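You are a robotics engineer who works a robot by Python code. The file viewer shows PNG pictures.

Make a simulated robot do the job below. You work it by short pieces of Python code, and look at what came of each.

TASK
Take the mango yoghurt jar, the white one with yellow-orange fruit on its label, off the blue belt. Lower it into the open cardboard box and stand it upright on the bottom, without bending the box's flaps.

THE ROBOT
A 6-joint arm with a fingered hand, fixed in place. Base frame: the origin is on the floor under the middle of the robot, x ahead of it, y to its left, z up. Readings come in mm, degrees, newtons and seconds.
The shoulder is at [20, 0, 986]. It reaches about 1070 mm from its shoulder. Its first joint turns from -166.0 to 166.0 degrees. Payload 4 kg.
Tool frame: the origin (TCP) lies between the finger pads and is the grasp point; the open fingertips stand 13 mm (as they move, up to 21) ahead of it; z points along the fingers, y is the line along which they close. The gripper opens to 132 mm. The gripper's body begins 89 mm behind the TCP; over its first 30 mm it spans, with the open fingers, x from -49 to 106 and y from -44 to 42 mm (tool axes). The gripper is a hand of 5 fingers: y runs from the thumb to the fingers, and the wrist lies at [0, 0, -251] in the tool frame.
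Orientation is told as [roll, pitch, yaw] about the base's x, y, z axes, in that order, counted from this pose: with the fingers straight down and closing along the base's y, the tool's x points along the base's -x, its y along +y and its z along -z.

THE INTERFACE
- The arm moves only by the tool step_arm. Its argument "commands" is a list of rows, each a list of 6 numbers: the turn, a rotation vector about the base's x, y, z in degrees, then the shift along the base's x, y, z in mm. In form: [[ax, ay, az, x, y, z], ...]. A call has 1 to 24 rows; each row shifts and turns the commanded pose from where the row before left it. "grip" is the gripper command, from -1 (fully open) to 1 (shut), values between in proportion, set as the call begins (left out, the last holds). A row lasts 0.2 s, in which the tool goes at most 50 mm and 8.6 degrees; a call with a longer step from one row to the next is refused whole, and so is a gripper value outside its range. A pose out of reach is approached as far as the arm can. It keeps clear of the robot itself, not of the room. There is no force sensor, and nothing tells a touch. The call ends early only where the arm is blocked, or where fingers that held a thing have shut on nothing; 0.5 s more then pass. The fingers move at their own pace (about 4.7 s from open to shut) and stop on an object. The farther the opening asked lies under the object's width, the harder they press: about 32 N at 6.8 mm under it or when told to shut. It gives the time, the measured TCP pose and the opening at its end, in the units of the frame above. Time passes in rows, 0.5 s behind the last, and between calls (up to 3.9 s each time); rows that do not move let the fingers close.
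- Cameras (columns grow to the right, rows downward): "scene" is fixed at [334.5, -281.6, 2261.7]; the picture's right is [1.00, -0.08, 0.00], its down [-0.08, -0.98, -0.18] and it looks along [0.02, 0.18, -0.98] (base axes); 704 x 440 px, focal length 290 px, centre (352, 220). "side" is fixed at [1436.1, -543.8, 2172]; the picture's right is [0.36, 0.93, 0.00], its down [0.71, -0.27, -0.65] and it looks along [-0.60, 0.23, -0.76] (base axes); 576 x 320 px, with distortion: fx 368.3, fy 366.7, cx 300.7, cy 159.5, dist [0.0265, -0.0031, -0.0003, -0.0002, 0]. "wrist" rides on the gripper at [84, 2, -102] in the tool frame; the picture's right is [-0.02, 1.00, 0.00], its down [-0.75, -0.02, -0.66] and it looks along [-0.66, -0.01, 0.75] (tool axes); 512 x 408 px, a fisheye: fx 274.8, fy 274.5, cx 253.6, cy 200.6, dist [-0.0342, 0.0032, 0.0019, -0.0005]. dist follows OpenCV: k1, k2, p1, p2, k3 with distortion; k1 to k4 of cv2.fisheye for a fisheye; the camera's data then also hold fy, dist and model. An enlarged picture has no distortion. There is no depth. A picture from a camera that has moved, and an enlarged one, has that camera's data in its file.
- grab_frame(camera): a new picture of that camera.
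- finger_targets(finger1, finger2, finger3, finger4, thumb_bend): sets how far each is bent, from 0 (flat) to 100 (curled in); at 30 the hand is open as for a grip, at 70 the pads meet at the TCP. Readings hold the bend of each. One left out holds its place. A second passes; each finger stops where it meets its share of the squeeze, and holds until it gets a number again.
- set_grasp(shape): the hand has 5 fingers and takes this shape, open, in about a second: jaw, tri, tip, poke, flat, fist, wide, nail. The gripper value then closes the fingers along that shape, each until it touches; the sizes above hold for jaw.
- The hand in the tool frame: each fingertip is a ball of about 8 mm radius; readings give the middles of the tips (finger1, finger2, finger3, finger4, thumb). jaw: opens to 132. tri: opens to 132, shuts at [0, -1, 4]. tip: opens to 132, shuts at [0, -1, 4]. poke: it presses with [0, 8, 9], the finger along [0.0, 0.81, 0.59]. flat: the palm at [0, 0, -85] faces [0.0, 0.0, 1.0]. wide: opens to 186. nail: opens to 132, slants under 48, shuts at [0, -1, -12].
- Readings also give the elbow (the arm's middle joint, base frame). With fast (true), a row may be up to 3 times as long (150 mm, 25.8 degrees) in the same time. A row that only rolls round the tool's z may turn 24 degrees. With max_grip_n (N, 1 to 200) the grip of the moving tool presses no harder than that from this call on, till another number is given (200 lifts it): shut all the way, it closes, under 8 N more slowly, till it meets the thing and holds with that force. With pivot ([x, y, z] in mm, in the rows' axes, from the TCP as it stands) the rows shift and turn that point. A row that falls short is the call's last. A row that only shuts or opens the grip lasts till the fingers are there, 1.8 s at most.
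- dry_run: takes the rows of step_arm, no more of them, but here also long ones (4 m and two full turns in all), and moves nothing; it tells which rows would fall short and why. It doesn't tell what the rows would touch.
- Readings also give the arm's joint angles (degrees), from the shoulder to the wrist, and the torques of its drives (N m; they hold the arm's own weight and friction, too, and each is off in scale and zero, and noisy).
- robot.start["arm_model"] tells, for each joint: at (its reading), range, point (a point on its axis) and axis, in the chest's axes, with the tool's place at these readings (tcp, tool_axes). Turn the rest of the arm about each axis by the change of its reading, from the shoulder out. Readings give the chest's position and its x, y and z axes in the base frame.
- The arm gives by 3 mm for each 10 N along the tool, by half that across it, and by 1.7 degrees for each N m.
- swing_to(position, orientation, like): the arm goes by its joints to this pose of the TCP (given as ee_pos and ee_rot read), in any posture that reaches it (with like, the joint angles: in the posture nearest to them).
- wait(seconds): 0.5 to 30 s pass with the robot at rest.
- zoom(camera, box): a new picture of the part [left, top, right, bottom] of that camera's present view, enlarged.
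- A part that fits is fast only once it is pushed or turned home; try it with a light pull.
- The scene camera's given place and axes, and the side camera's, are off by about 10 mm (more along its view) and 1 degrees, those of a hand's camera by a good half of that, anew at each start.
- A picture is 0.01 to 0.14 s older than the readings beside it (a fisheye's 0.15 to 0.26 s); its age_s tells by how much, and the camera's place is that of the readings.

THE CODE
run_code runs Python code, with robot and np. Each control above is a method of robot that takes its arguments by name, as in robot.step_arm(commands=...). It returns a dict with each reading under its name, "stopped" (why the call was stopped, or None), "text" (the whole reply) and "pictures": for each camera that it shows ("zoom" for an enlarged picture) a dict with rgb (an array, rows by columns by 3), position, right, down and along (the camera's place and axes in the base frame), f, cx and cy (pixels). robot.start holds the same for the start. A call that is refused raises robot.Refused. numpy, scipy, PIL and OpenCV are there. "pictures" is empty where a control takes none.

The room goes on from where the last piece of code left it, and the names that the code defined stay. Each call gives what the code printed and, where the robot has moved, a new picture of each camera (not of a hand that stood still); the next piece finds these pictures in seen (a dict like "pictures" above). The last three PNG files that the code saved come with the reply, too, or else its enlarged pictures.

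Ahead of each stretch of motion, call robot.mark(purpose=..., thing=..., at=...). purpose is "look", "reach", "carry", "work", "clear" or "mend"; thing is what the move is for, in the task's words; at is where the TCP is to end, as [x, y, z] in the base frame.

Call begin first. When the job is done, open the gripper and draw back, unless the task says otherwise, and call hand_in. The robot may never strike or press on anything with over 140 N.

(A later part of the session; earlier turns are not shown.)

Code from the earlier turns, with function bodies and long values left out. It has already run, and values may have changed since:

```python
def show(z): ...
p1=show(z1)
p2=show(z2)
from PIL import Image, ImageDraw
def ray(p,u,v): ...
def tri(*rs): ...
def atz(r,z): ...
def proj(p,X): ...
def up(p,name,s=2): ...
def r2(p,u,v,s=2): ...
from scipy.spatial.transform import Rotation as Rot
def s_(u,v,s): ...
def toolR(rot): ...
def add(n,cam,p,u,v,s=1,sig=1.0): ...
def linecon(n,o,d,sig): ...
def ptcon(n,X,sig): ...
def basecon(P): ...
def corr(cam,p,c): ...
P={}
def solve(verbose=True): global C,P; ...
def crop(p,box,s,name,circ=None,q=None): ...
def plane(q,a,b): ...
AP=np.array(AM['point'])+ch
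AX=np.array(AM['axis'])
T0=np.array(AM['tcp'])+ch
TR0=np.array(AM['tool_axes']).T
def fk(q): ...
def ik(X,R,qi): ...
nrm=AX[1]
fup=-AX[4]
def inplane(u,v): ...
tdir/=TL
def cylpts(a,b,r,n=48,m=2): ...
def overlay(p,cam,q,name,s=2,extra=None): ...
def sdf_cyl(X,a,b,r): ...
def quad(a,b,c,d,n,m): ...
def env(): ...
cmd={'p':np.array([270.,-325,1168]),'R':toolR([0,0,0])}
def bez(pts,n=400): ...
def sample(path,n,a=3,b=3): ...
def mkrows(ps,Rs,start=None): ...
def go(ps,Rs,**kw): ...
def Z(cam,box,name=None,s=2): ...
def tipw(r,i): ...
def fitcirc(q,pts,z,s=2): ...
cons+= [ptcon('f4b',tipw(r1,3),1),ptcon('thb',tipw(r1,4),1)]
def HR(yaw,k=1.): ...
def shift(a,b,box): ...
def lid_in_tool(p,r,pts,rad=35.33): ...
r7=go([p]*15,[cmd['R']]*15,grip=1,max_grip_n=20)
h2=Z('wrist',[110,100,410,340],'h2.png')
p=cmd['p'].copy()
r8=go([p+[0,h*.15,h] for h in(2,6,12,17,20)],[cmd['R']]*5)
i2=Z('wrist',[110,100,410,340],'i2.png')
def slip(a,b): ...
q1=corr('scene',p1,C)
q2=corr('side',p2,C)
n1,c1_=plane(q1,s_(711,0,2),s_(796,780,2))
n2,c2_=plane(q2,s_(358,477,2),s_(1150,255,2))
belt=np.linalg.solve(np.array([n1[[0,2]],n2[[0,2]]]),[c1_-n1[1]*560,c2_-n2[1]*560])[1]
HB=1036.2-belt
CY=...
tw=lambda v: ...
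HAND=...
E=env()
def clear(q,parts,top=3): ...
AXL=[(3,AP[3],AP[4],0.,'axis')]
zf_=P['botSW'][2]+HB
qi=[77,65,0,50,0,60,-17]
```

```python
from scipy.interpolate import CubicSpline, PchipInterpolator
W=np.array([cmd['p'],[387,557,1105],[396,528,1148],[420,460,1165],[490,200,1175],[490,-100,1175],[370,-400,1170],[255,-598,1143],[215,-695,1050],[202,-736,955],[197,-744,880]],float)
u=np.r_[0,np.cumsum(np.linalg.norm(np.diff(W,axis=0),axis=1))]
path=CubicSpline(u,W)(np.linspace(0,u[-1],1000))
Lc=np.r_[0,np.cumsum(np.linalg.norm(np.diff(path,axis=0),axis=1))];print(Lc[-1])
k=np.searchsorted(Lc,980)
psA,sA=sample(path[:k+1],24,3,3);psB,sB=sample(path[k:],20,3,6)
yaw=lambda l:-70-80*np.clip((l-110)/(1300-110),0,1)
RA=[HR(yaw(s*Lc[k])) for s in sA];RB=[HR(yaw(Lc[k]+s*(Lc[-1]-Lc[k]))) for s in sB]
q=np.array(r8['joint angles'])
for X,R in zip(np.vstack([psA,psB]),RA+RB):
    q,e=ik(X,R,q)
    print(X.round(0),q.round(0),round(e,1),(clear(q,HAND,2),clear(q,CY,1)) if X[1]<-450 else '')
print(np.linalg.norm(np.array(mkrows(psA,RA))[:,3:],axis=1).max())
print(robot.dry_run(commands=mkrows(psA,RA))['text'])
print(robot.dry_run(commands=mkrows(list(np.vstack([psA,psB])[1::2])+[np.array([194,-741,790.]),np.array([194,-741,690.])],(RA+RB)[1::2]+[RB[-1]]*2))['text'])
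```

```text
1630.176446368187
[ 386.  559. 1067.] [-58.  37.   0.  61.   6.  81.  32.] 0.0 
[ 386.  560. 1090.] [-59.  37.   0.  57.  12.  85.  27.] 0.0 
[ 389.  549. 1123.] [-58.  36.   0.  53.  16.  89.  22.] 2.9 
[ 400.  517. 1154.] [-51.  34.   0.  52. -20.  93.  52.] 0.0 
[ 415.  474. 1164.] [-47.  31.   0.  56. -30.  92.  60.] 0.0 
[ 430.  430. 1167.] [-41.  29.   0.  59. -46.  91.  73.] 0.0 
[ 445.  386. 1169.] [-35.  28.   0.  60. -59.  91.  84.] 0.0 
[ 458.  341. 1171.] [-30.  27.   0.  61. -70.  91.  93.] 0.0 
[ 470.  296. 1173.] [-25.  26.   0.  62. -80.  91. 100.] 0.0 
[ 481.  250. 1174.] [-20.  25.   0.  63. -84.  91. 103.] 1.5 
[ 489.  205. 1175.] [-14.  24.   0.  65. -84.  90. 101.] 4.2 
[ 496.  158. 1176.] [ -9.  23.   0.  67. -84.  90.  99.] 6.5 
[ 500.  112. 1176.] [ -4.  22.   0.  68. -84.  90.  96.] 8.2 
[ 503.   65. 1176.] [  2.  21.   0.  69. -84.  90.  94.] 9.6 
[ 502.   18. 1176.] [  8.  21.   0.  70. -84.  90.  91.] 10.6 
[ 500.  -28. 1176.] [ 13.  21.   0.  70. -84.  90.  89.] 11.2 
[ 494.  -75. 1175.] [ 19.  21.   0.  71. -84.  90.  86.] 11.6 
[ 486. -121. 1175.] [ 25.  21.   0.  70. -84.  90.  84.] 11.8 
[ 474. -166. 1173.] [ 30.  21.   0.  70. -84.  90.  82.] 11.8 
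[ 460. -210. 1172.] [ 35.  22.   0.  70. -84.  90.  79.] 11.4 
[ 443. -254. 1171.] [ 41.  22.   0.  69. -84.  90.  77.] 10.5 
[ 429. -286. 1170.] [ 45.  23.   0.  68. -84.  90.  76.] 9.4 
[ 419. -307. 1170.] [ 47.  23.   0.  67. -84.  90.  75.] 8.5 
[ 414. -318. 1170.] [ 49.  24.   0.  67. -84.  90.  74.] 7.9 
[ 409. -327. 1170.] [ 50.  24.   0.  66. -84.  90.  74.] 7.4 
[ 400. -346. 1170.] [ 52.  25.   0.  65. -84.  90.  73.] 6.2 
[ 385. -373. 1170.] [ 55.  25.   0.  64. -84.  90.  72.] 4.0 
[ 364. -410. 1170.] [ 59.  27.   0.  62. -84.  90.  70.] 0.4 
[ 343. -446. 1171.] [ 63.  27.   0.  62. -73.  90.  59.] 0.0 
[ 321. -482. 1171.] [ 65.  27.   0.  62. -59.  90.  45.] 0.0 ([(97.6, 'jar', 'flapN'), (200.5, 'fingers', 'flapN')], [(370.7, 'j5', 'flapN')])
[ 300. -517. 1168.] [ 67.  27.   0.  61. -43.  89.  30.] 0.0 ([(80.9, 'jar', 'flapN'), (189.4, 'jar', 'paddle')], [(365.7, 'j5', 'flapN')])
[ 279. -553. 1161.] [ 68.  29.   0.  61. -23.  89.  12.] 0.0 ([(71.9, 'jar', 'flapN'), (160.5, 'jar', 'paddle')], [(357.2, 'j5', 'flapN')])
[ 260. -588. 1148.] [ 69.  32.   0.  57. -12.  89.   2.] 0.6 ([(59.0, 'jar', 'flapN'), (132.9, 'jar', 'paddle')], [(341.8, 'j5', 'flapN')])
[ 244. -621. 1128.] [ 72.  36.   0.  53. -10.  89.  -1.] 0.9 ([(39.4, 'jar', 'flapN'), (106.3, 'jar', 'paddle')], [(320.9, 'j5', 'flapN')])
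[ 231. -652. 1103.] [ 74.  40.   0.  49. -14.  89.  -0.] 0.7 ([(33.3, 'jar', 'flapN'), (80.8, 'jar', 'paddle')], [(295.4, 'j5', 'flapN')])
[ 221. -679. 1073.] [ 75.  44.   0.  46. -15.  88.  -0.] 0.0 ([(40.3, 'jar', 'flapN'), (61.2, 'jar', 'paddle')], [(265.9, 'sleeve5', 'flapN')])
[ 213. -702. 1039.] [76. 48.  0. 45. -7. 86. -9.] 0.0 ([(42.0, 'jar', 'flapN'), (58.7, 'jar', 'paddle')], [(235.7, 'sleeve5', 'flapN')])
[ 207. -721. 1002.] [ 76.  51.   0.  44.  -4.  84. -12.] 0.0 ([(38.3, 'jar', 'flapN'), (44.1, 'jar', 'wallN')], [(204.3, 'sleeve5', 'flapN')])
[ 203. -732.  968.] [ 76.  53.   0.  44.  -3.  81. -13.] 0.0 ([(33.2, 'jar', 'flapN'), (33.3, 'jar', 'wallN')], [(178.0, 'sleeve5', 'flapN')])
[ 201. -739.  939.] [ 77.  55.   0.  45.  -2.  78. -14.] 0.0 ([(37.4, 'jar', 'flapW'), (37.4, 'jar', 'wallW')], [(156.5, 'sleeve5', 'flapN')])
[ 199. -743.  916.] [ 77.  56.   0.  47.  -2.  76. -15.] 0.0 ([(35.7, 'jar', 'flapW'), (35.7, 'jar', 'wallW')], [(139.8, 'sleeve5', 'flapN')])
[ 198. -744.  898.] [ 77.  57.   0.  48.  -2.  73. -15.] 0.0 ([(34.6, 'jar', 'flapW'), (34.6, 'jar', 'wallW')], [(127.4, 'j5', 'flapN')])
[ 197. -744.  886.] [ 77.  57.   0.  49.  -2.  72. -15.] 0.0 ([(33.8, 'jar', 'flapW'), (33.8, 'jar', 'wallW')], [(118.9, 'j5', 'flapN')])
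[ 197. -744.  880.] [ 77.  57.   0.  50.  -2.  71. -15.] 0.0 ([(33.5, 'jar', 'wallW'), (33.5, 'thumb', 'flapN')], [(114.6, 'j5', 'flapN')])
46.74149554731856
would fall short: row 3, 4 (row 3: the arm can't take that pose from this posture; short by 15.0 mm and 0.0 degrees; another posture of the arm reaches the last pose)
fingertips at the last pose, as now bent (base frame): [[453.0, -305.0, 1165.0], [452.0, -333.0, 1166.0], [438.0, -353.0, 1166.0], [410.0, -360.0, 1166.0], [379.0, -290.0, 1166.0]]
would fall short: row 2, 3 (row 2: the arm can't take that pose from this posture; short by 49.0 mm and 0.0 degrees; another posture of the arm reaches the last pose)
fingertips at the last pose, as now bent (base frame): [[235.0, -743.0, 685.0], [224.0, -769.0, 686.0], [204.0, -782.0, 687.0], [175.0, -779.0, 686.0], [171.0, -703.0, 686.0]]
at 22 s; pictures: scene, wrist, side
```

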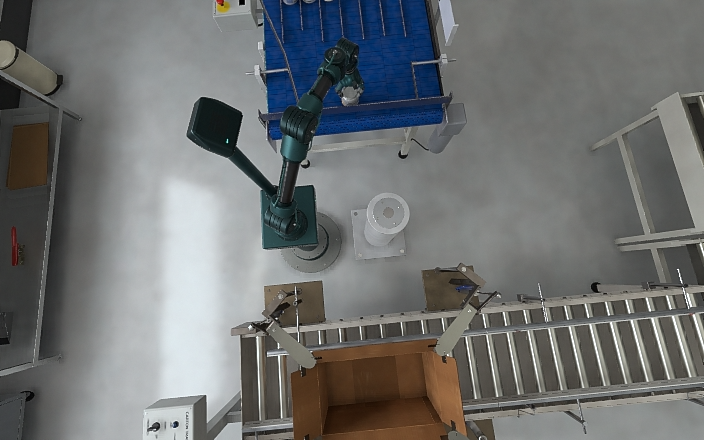

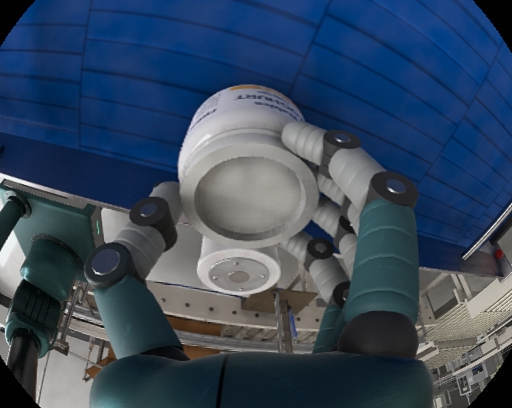

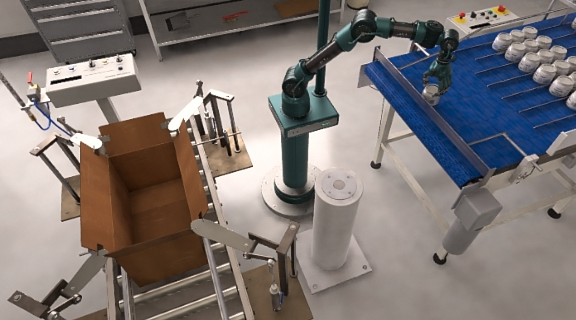

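```python
W=np.array([cmd['p'],[387,556,1103],[396,528,1141],[420,460,1152],[490,200,1150],[490,-100,1150],[370,-400,1153],[255,-598,1141],[215,-697,1050],[202,-737,955],[197,-745,880]],float)
u=np.r_[0,np.cumsum(np.linalg.norm(np.diff(W,axis=0),axis=1))]
path=CubicSpline(u,W)(np.linspace(0,u[-1],1000))
Lc=np.r_[0,np.cumsum(np.linalg.norm(np.diff(path,axis=0),axis=1))];LT=Lc[-1];print(LT)
k=np.searchsorted(Lc,970)
psA,sA=sample(path[:k+1],24,4,3);psB,sB=sample(path[k:],20,3,6)
def ori(X,l):
    lean=np.interp(l,[0,100,LT-280,LT-60],[0,6,6,0]);kk=np.interp(l,[0,60,LT-180,LT-20],[1,0,0,1])
    rr=np.array([X[0]-20,X[1],0]);rr/=np.linalg.norm(rr)
    return Rot.from_rotvec(np.cross([0,0,-1],rr)*np.radians(lean)).as_matrix()@HR(yaw(l),kk)
RA=[ori(X,s*Lc[k]) for X,s in zip(psA,sA)];RB=[ori(X,Lc[k]+s*(LT-Lc[k])) for X,s in zip(psB,sB)]
q=np.array(r8['joint angles'])
plateP=quad([250,501,1031],[550,501,1031],[550,496,1031],[250,496,1031],60,2)
for X,R in zip(np.vstack([psA,psB]),RA+RB):
    q,e=ik(X,R,q)
    print(X.round(0),q.round(0),round(e,1),(clear(q,HAND,2),clear(q,CY,1)) if X[1]<-450 else (round(sdf_cyl(plateP,X,X+R[:,2]*HB,43).min()) if X[1]>400 else ''))
print(np.linalg.norm(np.array(mkrows(psA,RA))[:,3:],axis=1).max())
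print(robot.dry_run(commands=mkrows(psA,RA))['text'])
print(robot.dry_run(commands=mkrows(list(np.vstack([psA,psB])[1::2])+[np.array([194,-741,790.]),np.array([194,-741,690.])],(RA+RB)[1::2]+[RB[-1]]*2))['text'])
```

```text
1621.3053176279896
[ 386.  558. 1065.] [-58.  36.   0.  62.   5.  80.  33.] 0.0 15
[ 386.  560. 1084.] [-58.  36.   0.  60.   4.  82.  34.] 0.0 17
[ 388.  553. 1111.] [-56.  34.   0.  58.   1.  84.  36.] 0.0 13
[ 395.  530. 1140.] [-55.  31.   0.  60.  -0.  83.  35.] 0.0 30
[ 410.  487. 1152.] [-51.  27.   0.  65.  -0.  82.  33.] 0.0 44
[ 426.  443. 1152.] [-47.  23.   0.  71.  -0.  80.  33.] 0.0 49
[ 441.  398. 1151.] [-43.  20.   0.  76.  -0.  78.  32.] 0.0 
[ 455.  353. 1150.] [-39.  17.   0.  80.  -0.  76.  31.] 0.0 
[ 468.  307. 1150.] [-34.  15.   0.  84.  -0.  75.  29.] 0.0 
[ 479.  261. 1150.] [-30.  13.   0.  87.  -0.  74.  28.] 0.0 
[ 488.  214. 1150.] [-25.  11.   0.  89.  -0.  74.  26.] 0.0 
[ 495.  168. 1150.] [-19.  10.   0.  91.  -0.  73.  24.] 0.0 
[ 500.  120. 1150.] [-14.   9.   0.  92.  -0.  73.  22.] 0.0 
[ 502.   73. 1151.] [-9.  8.  0. 93. -0. 73. 19.] 0.0 
[ 503.   26. 1151.] [-3.  7.  0. 94. -0. 73. 17.] 0.0 
[ 500.  -22. 1151.] [ 3.  7.  0. 94. -0. 73. 15.] 0.0 
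[ 495.  -69. 1150.] [ 8.  7.  0. 95. -0. 72. 12.] 0.0 
[ 487. -115. 1150.] [14.  7.  0. 94. -0. 72. 10.] 0.0 
[ 476. -161. 1149.] [20.  7.  0. 94. -0. 72.  7.] 0.0 
[ 461. -206. 1148.] [25.  8.  0. 94. -0. 72.  5.] 0.0 
[ 445. -251. 1148.] [31.  9.  0. 93. -0. 73.  3.] 0.0 
[ 430. -283. 1148.] [35.  9.  0. 92. -0. 73.  1.] 0.0 
[ 420. -305. 1148.] [37. 10.  0. 91. -0. 73. -0.] 0.0 
[ 415. -315. 1149.] [39. 10.  0. 91. -0. 73. -1.] 0.0 
[ 411. -325. 1149.] [40. 11.  0. 90. -0. 73. -1.] 0.0 
[ 401. -343. 1149.] [42. 11.  0. 89. -0. 74. -2.] 0.0 
[ 386. -371. 1151.] [45. 12.  0. 87. -0. 74. -3.] 0.0 
[ 366. -408. 1154.] [50. 14.  0. 85. -0. 75. -5.] 0.0 
[ 344. -444. 1157.] [54. 16.  0. 81. -0. 77. -6.] 0.0 
[ 322. -479. 1160.] [58. 18.  0. 77. -0. 78. -7.] 0.0 ([(89.7, 'jar', 'flapN'), (195.1, 'fingers', 'flapN')], [(373.3, 'j6', 'flapN')])
[ 301. -515. 1160.] [61. 21.  0. 73. -0. 80. -8.] 0.0 ([(75.6, 'jar', 'flapN'), (185.1, 'jar', 'paddle')], [(366.7, 'j6', 'flapN')])
[ 280. -551. 1156.] [65. 24.  0. 68. -0. 81. -9.] 0.0 ([(67.7, 'jar', 'flapN'), (157.5, 'jar', 'paddle')], [(358.7, 'j6', 'flapN')])
[ 261. -587. 1146.] [68. 28.  0. 64. -0. 82. -9.] 0.0 ([(55.1, 'jar', 'flapN'), (131.3, 'jar', 'paddle')], [(344.2, 'j5', 'flapN')])
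[ 244. -621. 1128.] [ 70.  32.   0.  60.  -0.  82. -10.] 0.0 ([(36.4, 'jar', 'flapN'), (105.7, 'jar', 'paddle')], [(322.6, 'j5', 'flapN')])
[ 231. -652. 1103.] [ 72.  37.   0.  55.  -0.  83. -12.] 0.0 ([(36.6, 'jar', 'flapN'), (81.4, 'jar', 'paddle')], [(297.5, 'j5', 'flapN')])
[ 221. -680. 1073.] [ 74.  42.   0.  51.  -0.  84. -14.] 0.0 ([(43.5, 'jar', 'flapN'), (63.4, 'jar', 'paddle')], [(269.4, 'j5', 'flapN')])
[ 213. -703. 1040.] [ 75.  46.   0.  47.  -0.  84. -14.] 0.0 ([(44.7, 'jar', 'flapN'), (61.7, 'jar', 'paddle')], [(238.4, 'j5', 'flapN')])
[ 207. -722. 1002.] [ 76.  50.   0.  45.  -1.  83. -14.] 0.0 ([(40.3, 'jar', 'flapN'), (45.2, 'jar', 'wallN')], [(205.8, 'sleeve5', 'flapN')])
[ 203. -734.  969.] [ 76.  53.   0.  44.  -2.  81. -15.] 0.0 ([(34.5, 'jar', 'flapN'), (34.6, 'jar', 'wallN')], [(177.8, 'sleeve5', 'flapN')])
[ 201. -740.  940.] [ 77.  56.   0.  44.  -2.  79. -15.] 0.0 ([(37.2, 'jar', 'flapW'), (37.2, 'jar', 'wallW')], [(155.2, 'sleeve5', 'flapN')])
[ 199. -743.  916.] [ 77.  56.   0.  46.  -2.  76. -15.] 0.0 ([(35.7, 'jar', 'flapW'), (35.7, 'jar', 'wallW')], [(139.1, 'sleeve5', 'flapN')])
[ 198. -745.  898.] [ 77.  57.   0.  48.  -2.  74. -15.] 0.0 ([(34.6, 'jar', 'flapW'), (34.6, 'jar', 'wallW')], [(127.2, 'sleeve5', 'flapN')])
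[ 197. -745.  886.] [ 77.  57.   0.  49.  -2.  72. -15.] 0.0 ([(33.8, 'jar', 'flapW'), (33.8, 'jar', 'wallW')], [(118.8, 'j5', 'flapN')])
[ 197. -745.  880.] [ 77.  57.   0.  49.  -2.  71. -15.] 0.0 ([(33.5, 'jar', 'wallW'), (33.9, 'jar', 'flapW')], [(114.6, 'j5', 'flapN')])
47.368080233423015
every row is in reach
fingertips at the last pose, as now bent (base frame): [[455.0, -302.0, 1145.0], [454.0, -331.0, 1148.0], [440.0, -350.0, 1148.0], [412.0, -358.0, 1146.0], [380.0, -289.0, 1141.0]]
every row is in reach
fingertips at the last pose, as now bent (base frame): [[235.0, -743.0, 685.0], [224.0, -769.0, 686.0], [204.0, -782.0, 686.0], [175.0, -779.0, 686.0], [171.0, -703.0, 686.0]]
at 22 s; pictures: scene, wrist, side
```

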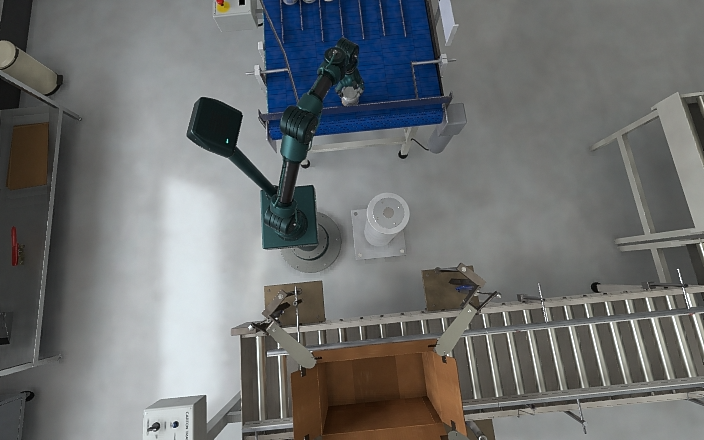

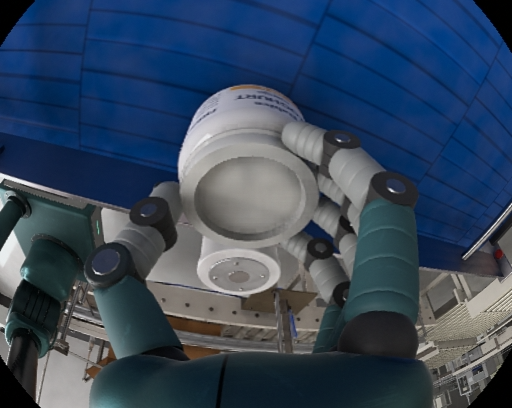

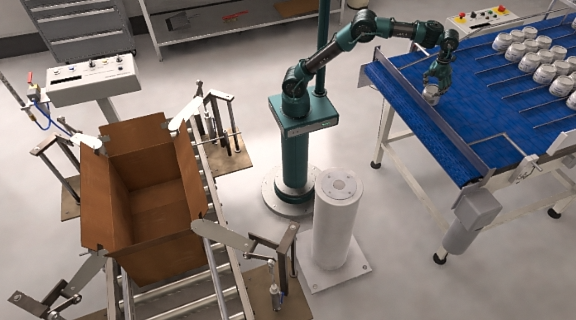

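```python
psA[2]=[388,562,1115];psA[3]=[395,540,1148];psA[4]=[409,494,1157];psA[5]=[425,448,1154];psA[6]=[440,401,1151];psA[7]=[455,354,1150]
d=robot.dry_run(commands=mkrows(psA,RA));assert 'every row is in reach' in d['text']
robot.mark(purpose='carry',thing='mango yoghurt jar',at=[194,-741,692])
r9=go(psA,RA)
j2=Z('wrist',[110,100,410,340],'j2.png');slip(i2,j2)
j3=Z('wrist',[330,60,512,330],'j3.png')
```

```text
None
time: 27.3
ee_pos: [415.1, -316.3, 1150.3]
ee_rot: [6.3, 0.0, -127.7]
gripper_width: 57.1
shape: jaw
bend: [61.0, 51.0, 51.0, 61.0, 49.0]
fingertips: [[34.9, 21.6, 4.5], [11.9, 38.9, 5.0], [-12.3, 39.9, 4.8], [-35.1, 23.1, 5.2], [0.6, -45.1, 2.4]]
joint angles: [38.8, 10.2, 0.0, 90.4, 0.1, 73.2, -1.1]
joint torques: [0.16, -17.56, -0.19, -9.38, -0.04, -0.27, -0.04]
elbow: [112.2, -77.3, 1422.2]
joints allow a turn about the tool's z of: [170.0, -170.0]
chest position: [-1.5, -0.4, 985.9]
chest axes: [[1.0, 0.0, 0.0], [0.0, 1.0, 0.0], [0.0, 0.0, 1.0]]
label (0.05, -0.29, 0.66) (-0.41, -0.36, 0.56) lid (-17.58, -29.06, 0.58)
at 27 s; pictures: scene, wrist, side, j2.png, j3.png
```

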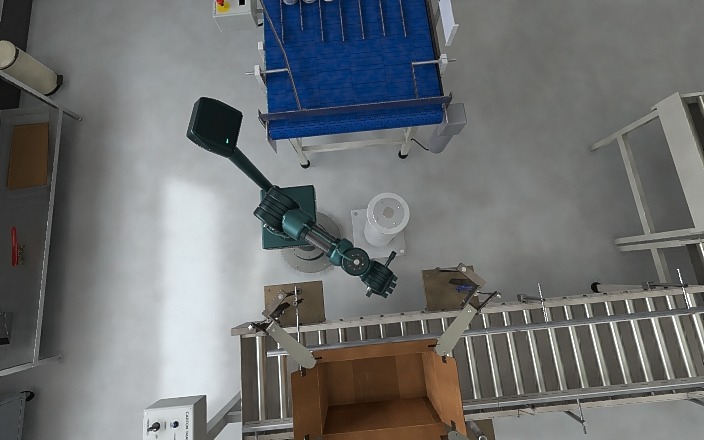

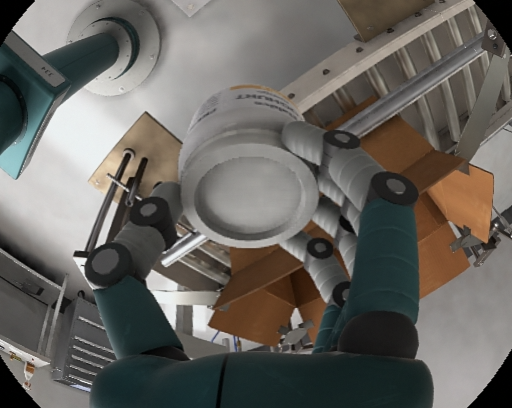

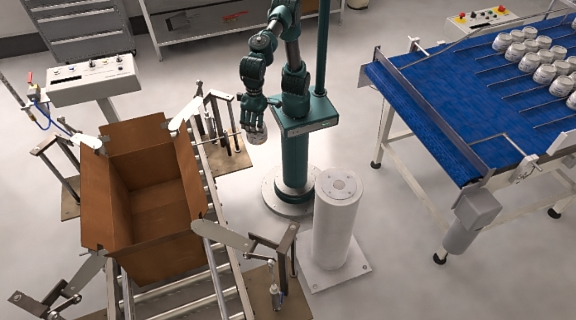

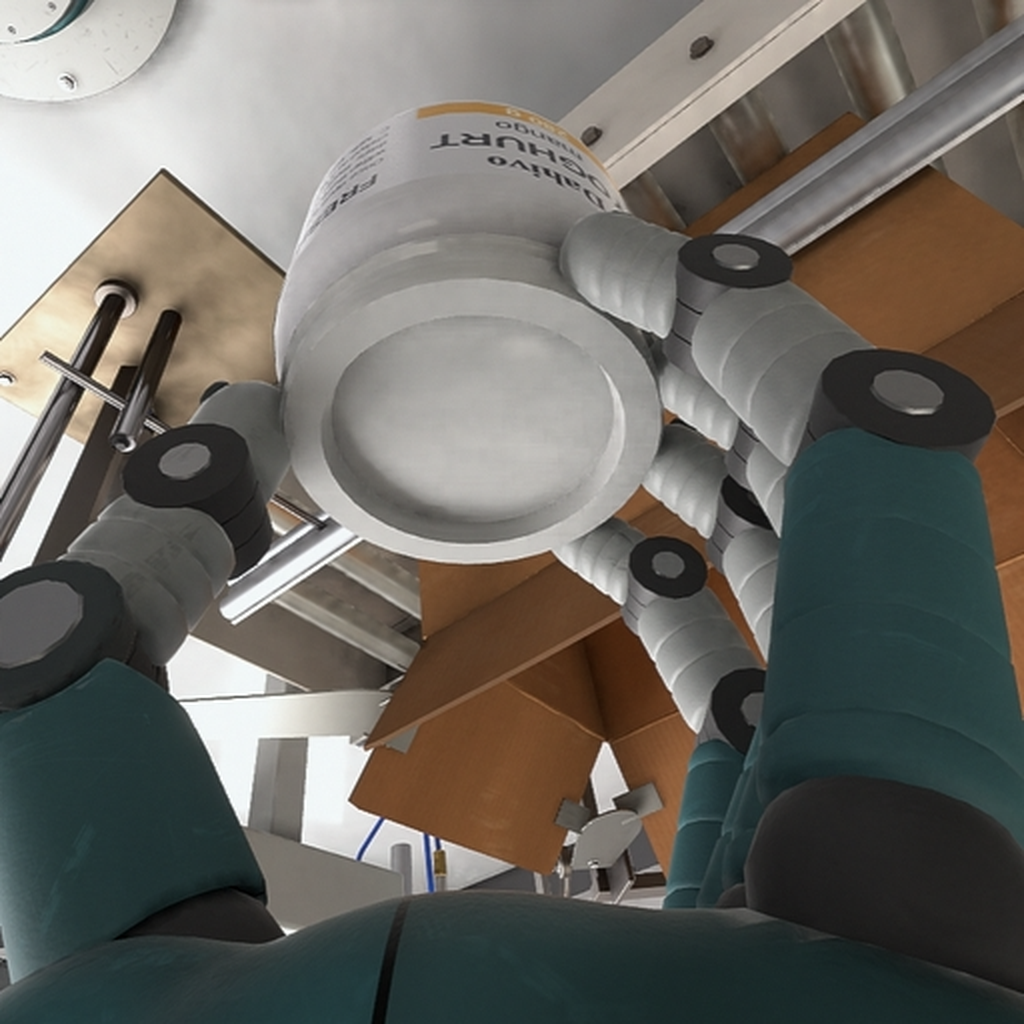

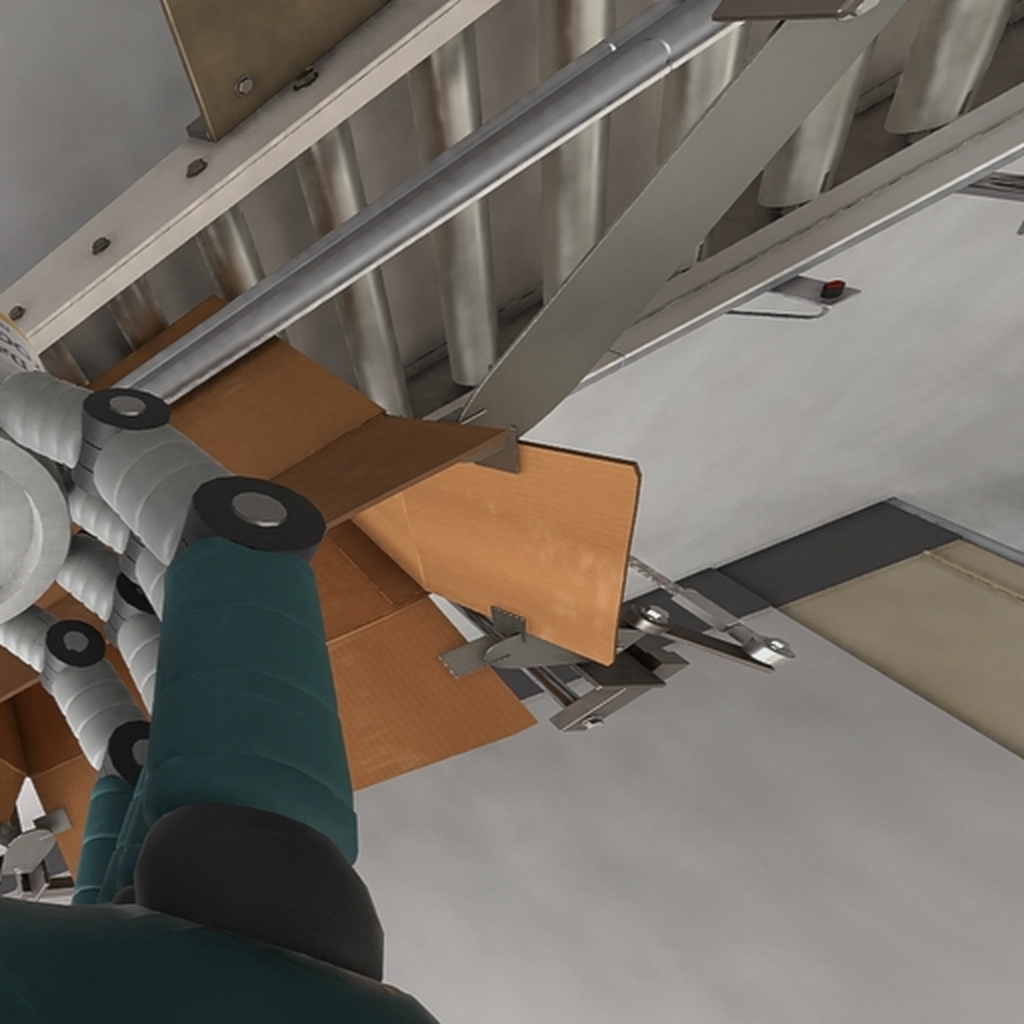

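```python
for n,uv in {'fNW':(365,749),'fWN':(349,801),'rimSW':(606,741),'rimNW':(423,640),'post':(124,445)}.items():
    print(n,(proj(corr('wrist',j2,C),P[n])[0]*2+.5).round(1),uv);add(n,'wrist',j2,*uv,2,1.2)
for n,uv in {'fNE':(514,432),'fEN':(638,464),'fES':(611,665),'rimSE':(428,593)}.items():
    print(n,(proj(corr('wrist',j3,C),P[n])[0]*2+.5).round(1),uv);add(n,'wrist',j3,*uv,2,1.2)
old=P['fNW'].copy();solve(False);print({k:P[k].round(1) for k in('fNW','fNE','botSW','rimNW','rimSW','fl')})
assert np.linalg.norm(old-P['fNW'])<8
d=robot.dry_run(commands=mkrows(psB,RB));assert 'every row is in reach' in d['text']
ref_side=Z('side',[150,105,240,175]);ref_scene=Z('scene',[290,325,450,400])
r10=go(psB,RB)
k2=Z('wrist',[110,100,410,340],'k2.png');slip(i2,k2)
k1=Z('side',[110,60,230,175],'k1.png');k3=Z('scene',[260,330,390,440],'k3.png')
```

```text
fNW [367.3 738.9] (365, 749)
fWN [351.7 791.5] (349, 801)
rimSW [605.7 730.2] (606, 741)
rimNW [429.5 627.2] (423, 640)
post [121.2 437.2] (124, 445)
fNE [509.7 423.9] (514, 432)
fEN [639.9 456. ] (638, 464)
fES [608.2 655.8] (611, 665)
rimSE [426.3 583.6] (428, 593)
{'fNW': array([ 121.1, -578.2, 1016. ]), 'fNE': array([ 635.6, -577.9, 1017.6]), 'botSW': array([ 117.2, -943.6,  617.6]), 'rimNW': array([ 115.7, -655.8,  891.5]), 'rimSW': array([ 116.8, -943.7,  891.2]), 'fl': array([ 259.7, -942.5,  617.4])}
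None
time: 31.6
ee_pos: [197.3, -744.8, 880.3]
ee_rot: [1.5, 0.0, -150.0]
gripper_width: 57.1
shape: jaw
bend: [61.0, 51.0, 51.0, 61.0, 49.0]
fingertips: [[34.9, 21.6, 4.5], [11.9, 38.9, 5.0], [-12.3, 39.9, 4.8], [-35.1, 23.1, 5.2], [0.6, -45.1, 2.4]]
joint angles: [76.8, 57.7, 0.0, 48.7, -1.0, 72.0, -15.9]
joint torques: [0.2, -36.46, -0.17, -8.81, 0.01, -0.14, -0.01]
elbow: [112.1, -394.5, 1192.4]
joints allow a turn about the tool's z of: [180.0, -150.0]
chest position: [-1.5, -0.4, 985.9]
chest axes: [[1.0, 0.0, 0.0], [0.0, 1.0, 0.0], [0.0, 0.0, 1.0]]
label (0.16, -0.34, 0.71) (-0.51, 0.19, 0.54) lid (17.33, 3.5, 0.16)
at 32 s; pictures: scene, wrist, side, k2.png, k1.png, k3.png
```

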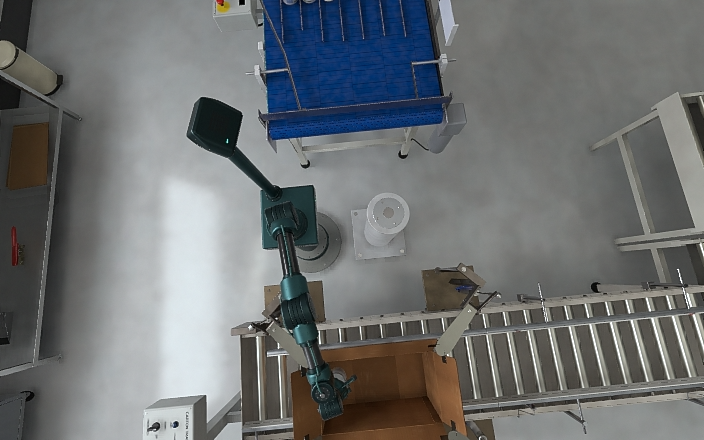

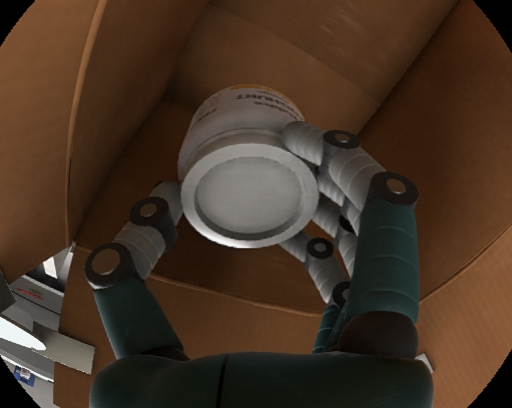

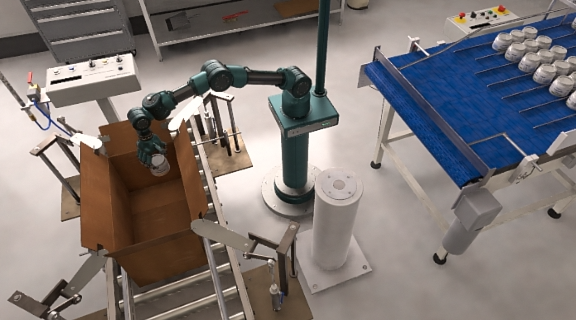

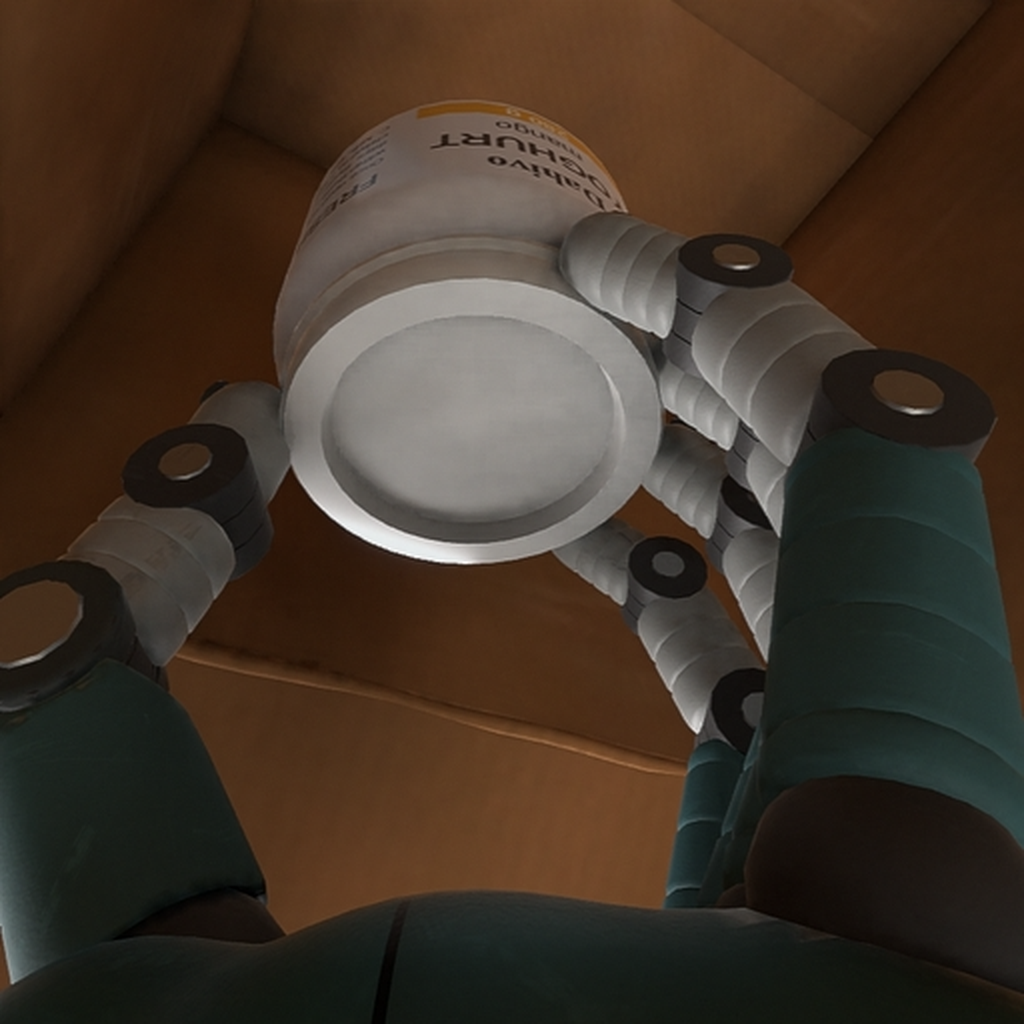

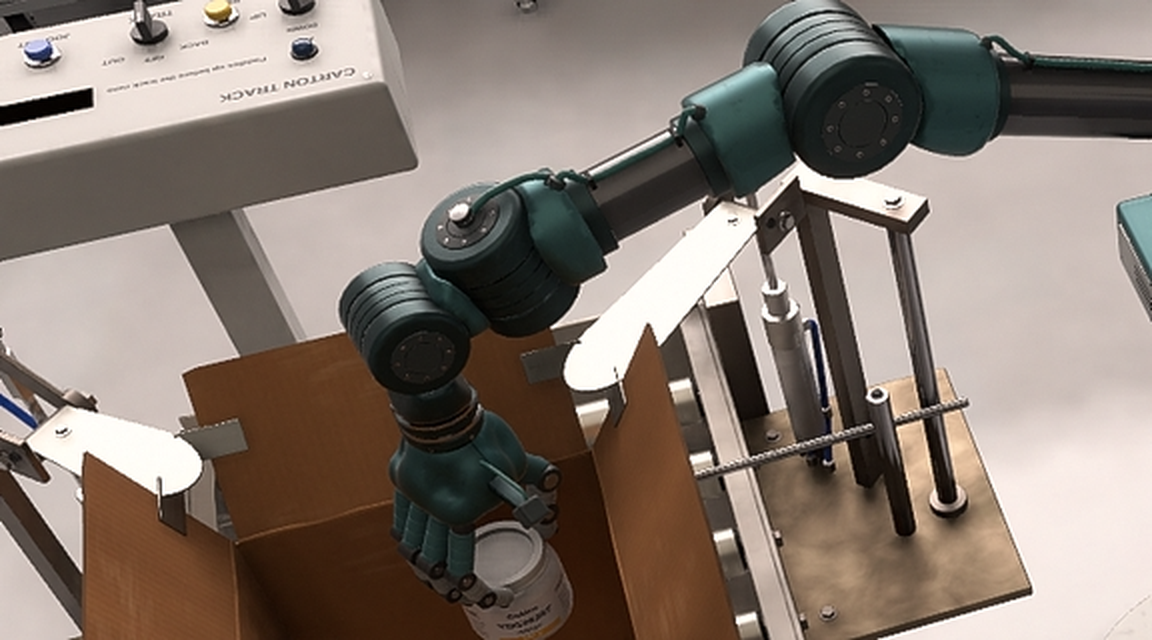

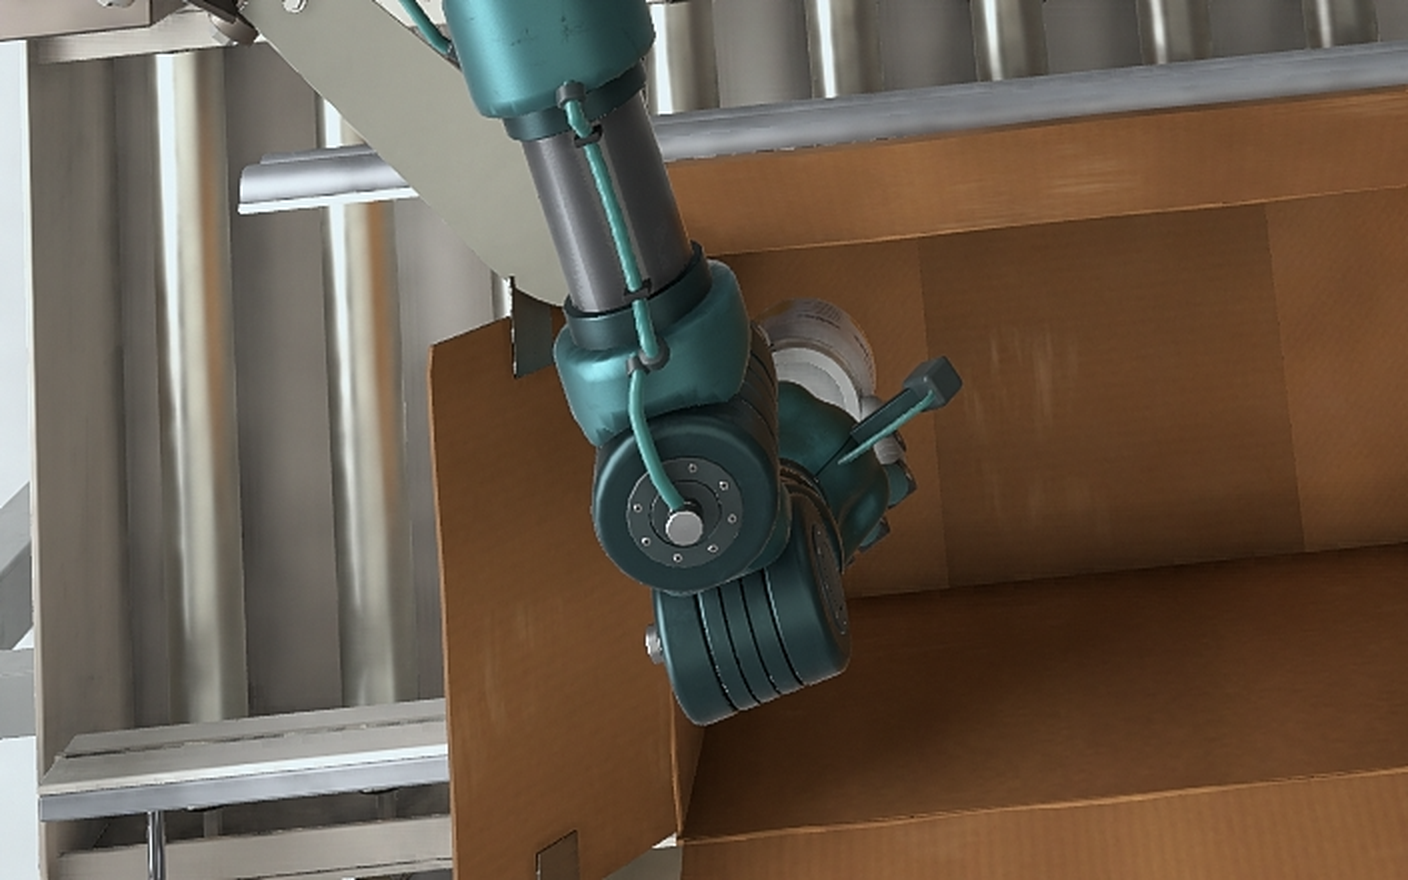

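```python
k4=Z('wrist',[0,190,150,400],'k4.png');k5=Z('wrist',[140,0,440,130]);k6=Z('wrist',[380,230,512,400],'k6.png')
def upg(p,name,s=2,g=.6):
    im=Image.fromarray((255*(p['rgb']/255.)**g).astype(np.uint8));im.resize((im.width*s,im.height*s),Image.LANCZOS).save(name)
upg(k5,'k5.png')
print({k:v.round(2) for k,v in C.items()})
for p,ns in((k4,('rimNW','clipW')),(k5,('fl',)),(k2,('fl',)),(k6,('rimSW',))):
    for n in ns:print(n,(proj(corr('wrist',p,C),P[n])[0]*2+.5).round(1))
```

```text
{'scene': array([ 0.32,  1.12, -0.75,  3.36, -8.54, 18.67]), 'side': array([ 0.25, -0.54, -0.19,  1.88,  7.34,  0.49]), 'wrist': array([-0.16,  0.22, -0.17,  9.35, -0.48, -5.63])}
rimNW [634.8 120.5]
clipW [619.4 438.2]
fl [657.1 722.8]
fl [866.4 146.3]
rimSW [214.5 204.5]
at 32 s; pictures: k4.png, k6.png, k5.png
```

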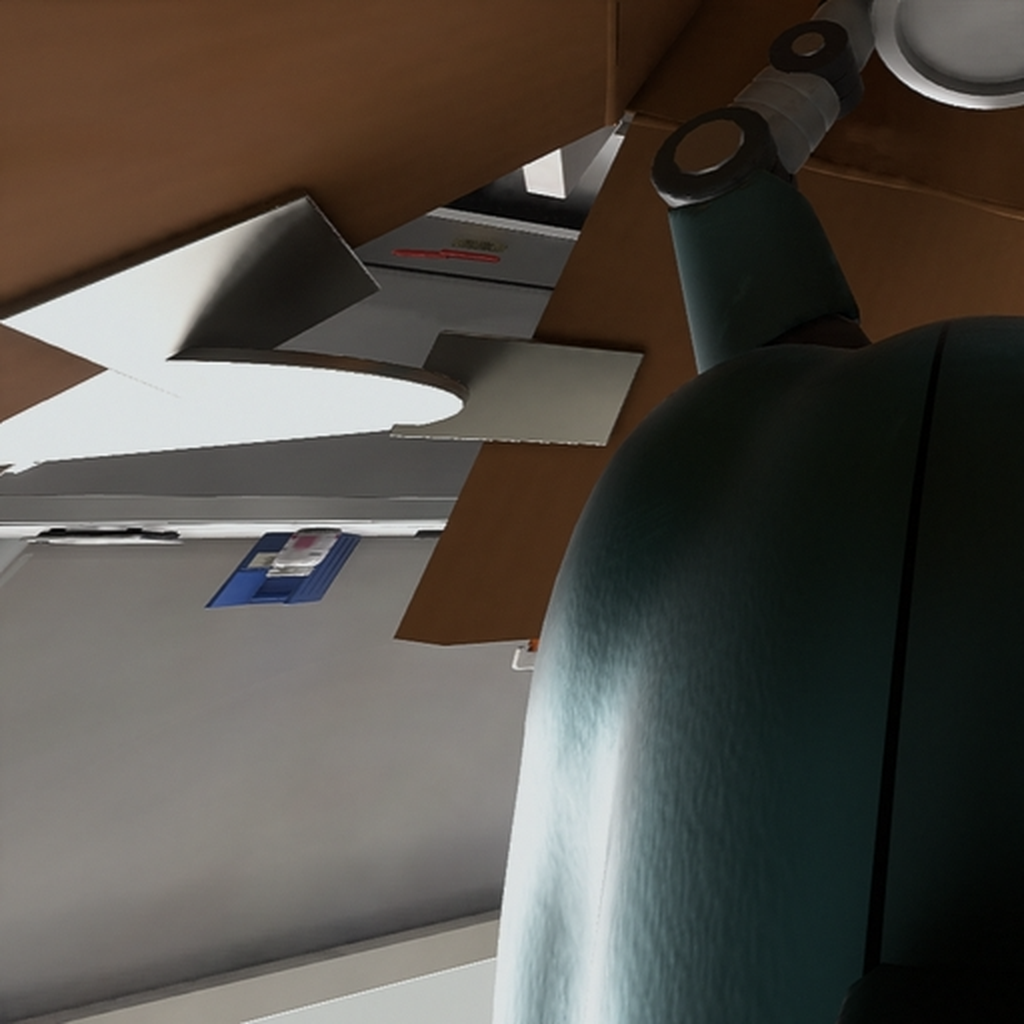

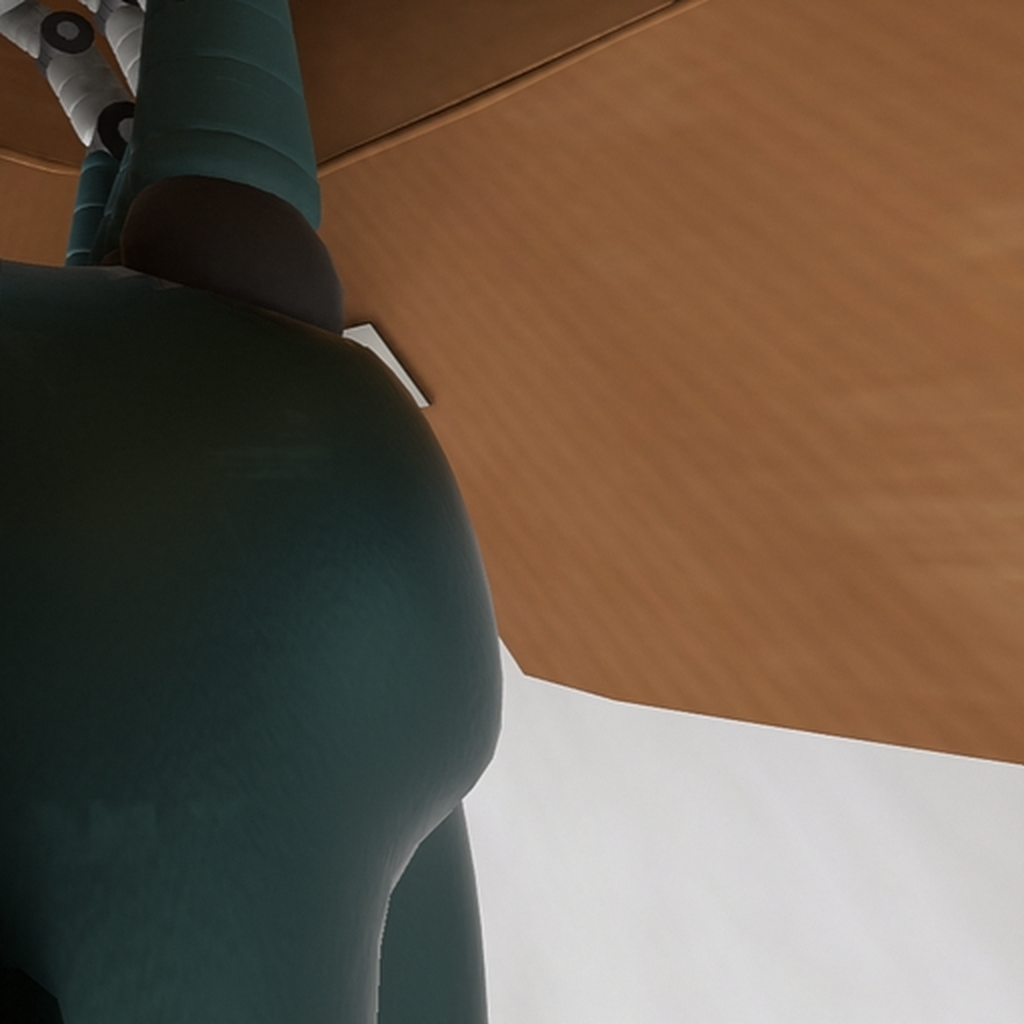

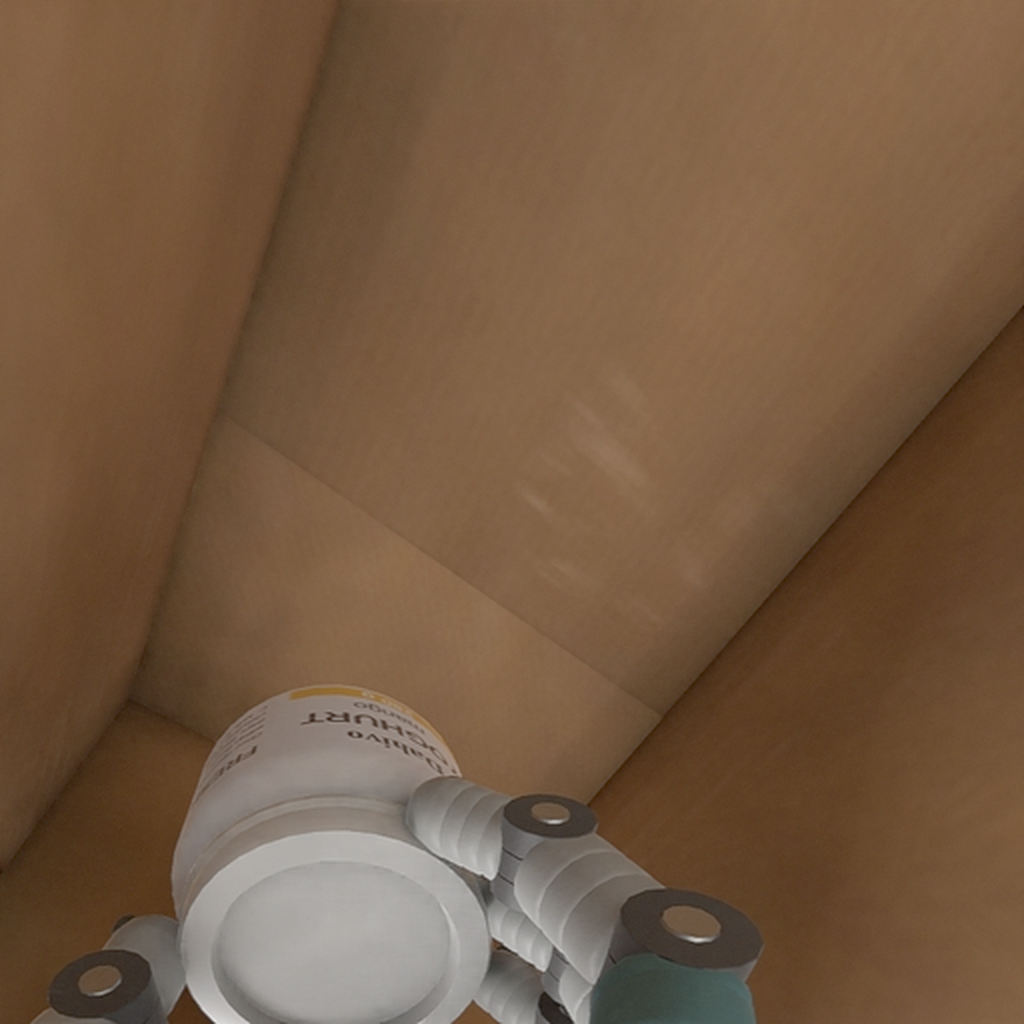

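```python
add('rimNW','wrist',k4,625,113,2,2);add('clipW','wrist',k4,607,444,2,1.5);add('fWN','wrist',k4,395,637,2,1.5);add('fl','wrist',k5,662,716,2,1)
add('f1k','side',k1,500,599,2,1.5);cons.append(ptcon('f1k',tipw(r10,0),1))
L=fk(r10['joint angles'])[2];print(fk(r10['joint angles'])[0])
q10=ik(np.array(r10['ee_pos']),toolR(r10['ee_rot']),r10['joint angles'])[0];print(q10.round(1));L=fk(q10)[2];R,t=L[3]
add('j5capk','scene',k3,684,527,2,1);add('j5capk','side',k1,459,212,2,1);cons.append(ptcon('j5capk',R@(AP[4]+fup*54)+t,1.5));print(R@(AP[4]+fup*54)+t)
R,t=L[4];add('j6capk','side',k1,415,358,2,1);cons.append(ptcon('j6capk',R@(AP[5]+AX[5]*40.5)+t,1.5))
solve()
```

```text
[ 197.98424741 -746.00918195  881.41330697]
[ 76.9  57.6   0.   49.1  -1.4  71.9 -15.6]
[ 177.27792269 -676.33847212 1207.44913762]
cost 51.29398253256066 {'scene': array([ 0.34,  1.04, -0.74,  1.92, -7.69, 16.35]), 'side': array([ 0.29, -0.55, -0.23, -0.9 ,  7.69, -2.2 ]), 'wrist': array([-0.19,  0.16, -0.18,  9.22, -0.53, -5.3 ])}
bNW [368.6 192.2  11.5] [2.2 2.2 6.5] [0.4, 1.3]
bSE [ 700.1 -139.4   11.6] [2.  1.6 6.4] [0.4, 0.7, 0.9]
bSW [ 369.  -138.9   11.5] [2.1 1.7 6.4] [0.3, 0.7]
botSW [ 119.7 -939.4  622.3] [2.7 2.6 4.1] [0.2, 0.2]
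clipN [ 147.3 -620.6  937.5] [2.4 2.4 6.2] [0.6, 1.2]
clipN0 [ 100.5 -614.3  960.7] [2.4 1.6 3.7] [0.0, 0.0]
clipW [  59.5 -685.5  962.3] [2.  1.2 1.6] [0.2, 0.3, 0.1]
f0c [ 397.2  646.6 1036.1] [0.5 0.5 0.5] [1.7]
f1c [ 414.   630.7 1035.7] [0.5 0.4 0.5] [0.5]
f1k [ 238.6 -746.6  876.3] [1. 1. 1.] [1.3]
f1w [ 385.1  643.1 1104.7] [0.8 0.8 0.9] [1.1]
f1w0 [ 235.1 -251.7 1162.8] [0.7 0.8 0.9] [0.7]
f2c [ 430.4  614.4 1035.8] [0.5 0.4 0.5] [0.2]
f3c [ 446.1  598.  1036. ] [0.5 0.4 0.4] [0.1, 0.5, 1.2]
f4 [ 304.4 -250.9 1163.5] [1.8 1.6 1.8] [0.3]
f4b [ 434.   596.3 1105. ] [0.9 0.9 0.9] [1.0, 0.5]
fEN [ 694.5 -655.2 1023.1] [1.5 1.5 2.2] [0.4, 0.2, 0.4]
fES [ 693.5 -934.7 1022.6] [1.8 1.9 2.5] [0.3, 0.2, 0.6, 0.5]
fNE [ 635.2 -576.2 1018.5] [1.4 1.5 2.1] [0.5, 0.4, 0.5]
fNW [ 122.3 -576.4 1017.1] [1.6 1.5 2.1] [0.3, 0.2, 0.6, 0.3]
fWN [  25.1 -656.4  997.3] [1.8 1.3 1.6] [0.3, 0.3, 0.0, 0.3]
fl [ 263.2 -938.5  622.5] [1.5 2.4 3.8] [1.0, 0.1, 0.6]
j5cap [ 225.9 -266.1 1490.5] [1.1 1.  1.9] [0.2, 0.5]
j5capb [ 322.8  508.  1415. ] [1.1 1.6 1.7] [0.4]
j5capk [ 178.  -676.2 1207.9] [1.1 1.  1.3] [0.6, 0.6]
j6cap [ 301.7 -299.7 1421.2] [2.4 1.6 1.4] [0.9]
j6capk [ 232.6 -731.6 1133.1] [1.4 1.7 1.4] [2.1]
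jar [ 379.1  579.6 1038.9] [0.5 0.5 0.8] [1.3, 0.4, 2.5, 1.4]
lever [-128.3 -441.7  998.9] [3.9 1.9 5.4] [0.0, 0.0]
padbolt [ -47.5 -486.3  962.6] [2.  1.2 3. ] [0.1, 0.1]
ped [536.4  25.2 743.3] [1.  1.  2.2] [0.3, 0.6, 1.2, 0.6]
post [   7.8 -398.9  764.1] [2.1 1.1 3.3] [0.6, 0.3, 1.5]
rb0 [213.7  -1.   47.5] [2.3 1.4 6.1] [1.6, 1.0]
rb120 [-108.1  186.3   47.5] [3.4 2.  6.2] [2.0]
rb240 [-108.6 -185.4   47.8] [3.4 1.8 6.2] [1.5]
rb300 [ 105.9 -186.2   47.7] [2.6 1.7 6.1] [1.0]
rb60 [107.1 186.   47.5] [2.4 1.8 6.2] [1.5]
rimNW [ 117.4 -653.6  892.3] [1.7 1.2 1.9] [0.7, 0.6, 0.1, 2.3, 0.9]
rimSE [ 638.5 -941.9  891.9] [1.8 2.  2.4] [0.4, 0.4, 0.6, 0.8]
rimSW [ 118.2 -940.6  892.5] [2.1 2.2 2.2] [0.3, 0.7, 0.7]
rod0 [ 70.  933.2 972.6] [2.5 3.8 3. ] [0.1, 0.2]
rod1 [ 173.1 1001.3  972.6] [2.4 4.  2.9] [0.3, 0.4]
rod2 [277.3 914.5 972.8] [2.3 3.7 2.9] [0.4, 0.5]
rod3 [383.6 909.2 972.6] [2.1 3.4 2.4] [0.4, 0.7]
rod4 [489.1 907.1 972.8] [2.1 3.6 2.9] [0.1, 0.2]
rod5 [597.  916.3 972.5] [2.1 3.6 2.9] [0.4, 0.4]
rod6 [706.4 898.6 972.7] [2.  3.6 2.8] [0.2, 0.3]
th [ 270.1 -400.  1164.8] [1.8 1.6 1.8] [0.4]
thb [ 326.8  536.6 1107.4] [0.9 0.9 0.9] [0.7, 0.8]
thc [ 338.8  538.9 1035.2] [0.4 0.5 0.5] [0.8, 2.0, 1.0]
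thw [ 326.6  536.8 1108.1] [0.8 0.9 0.9] [0.7]
at 32 s; pictures: none, as the robot has not moved
```

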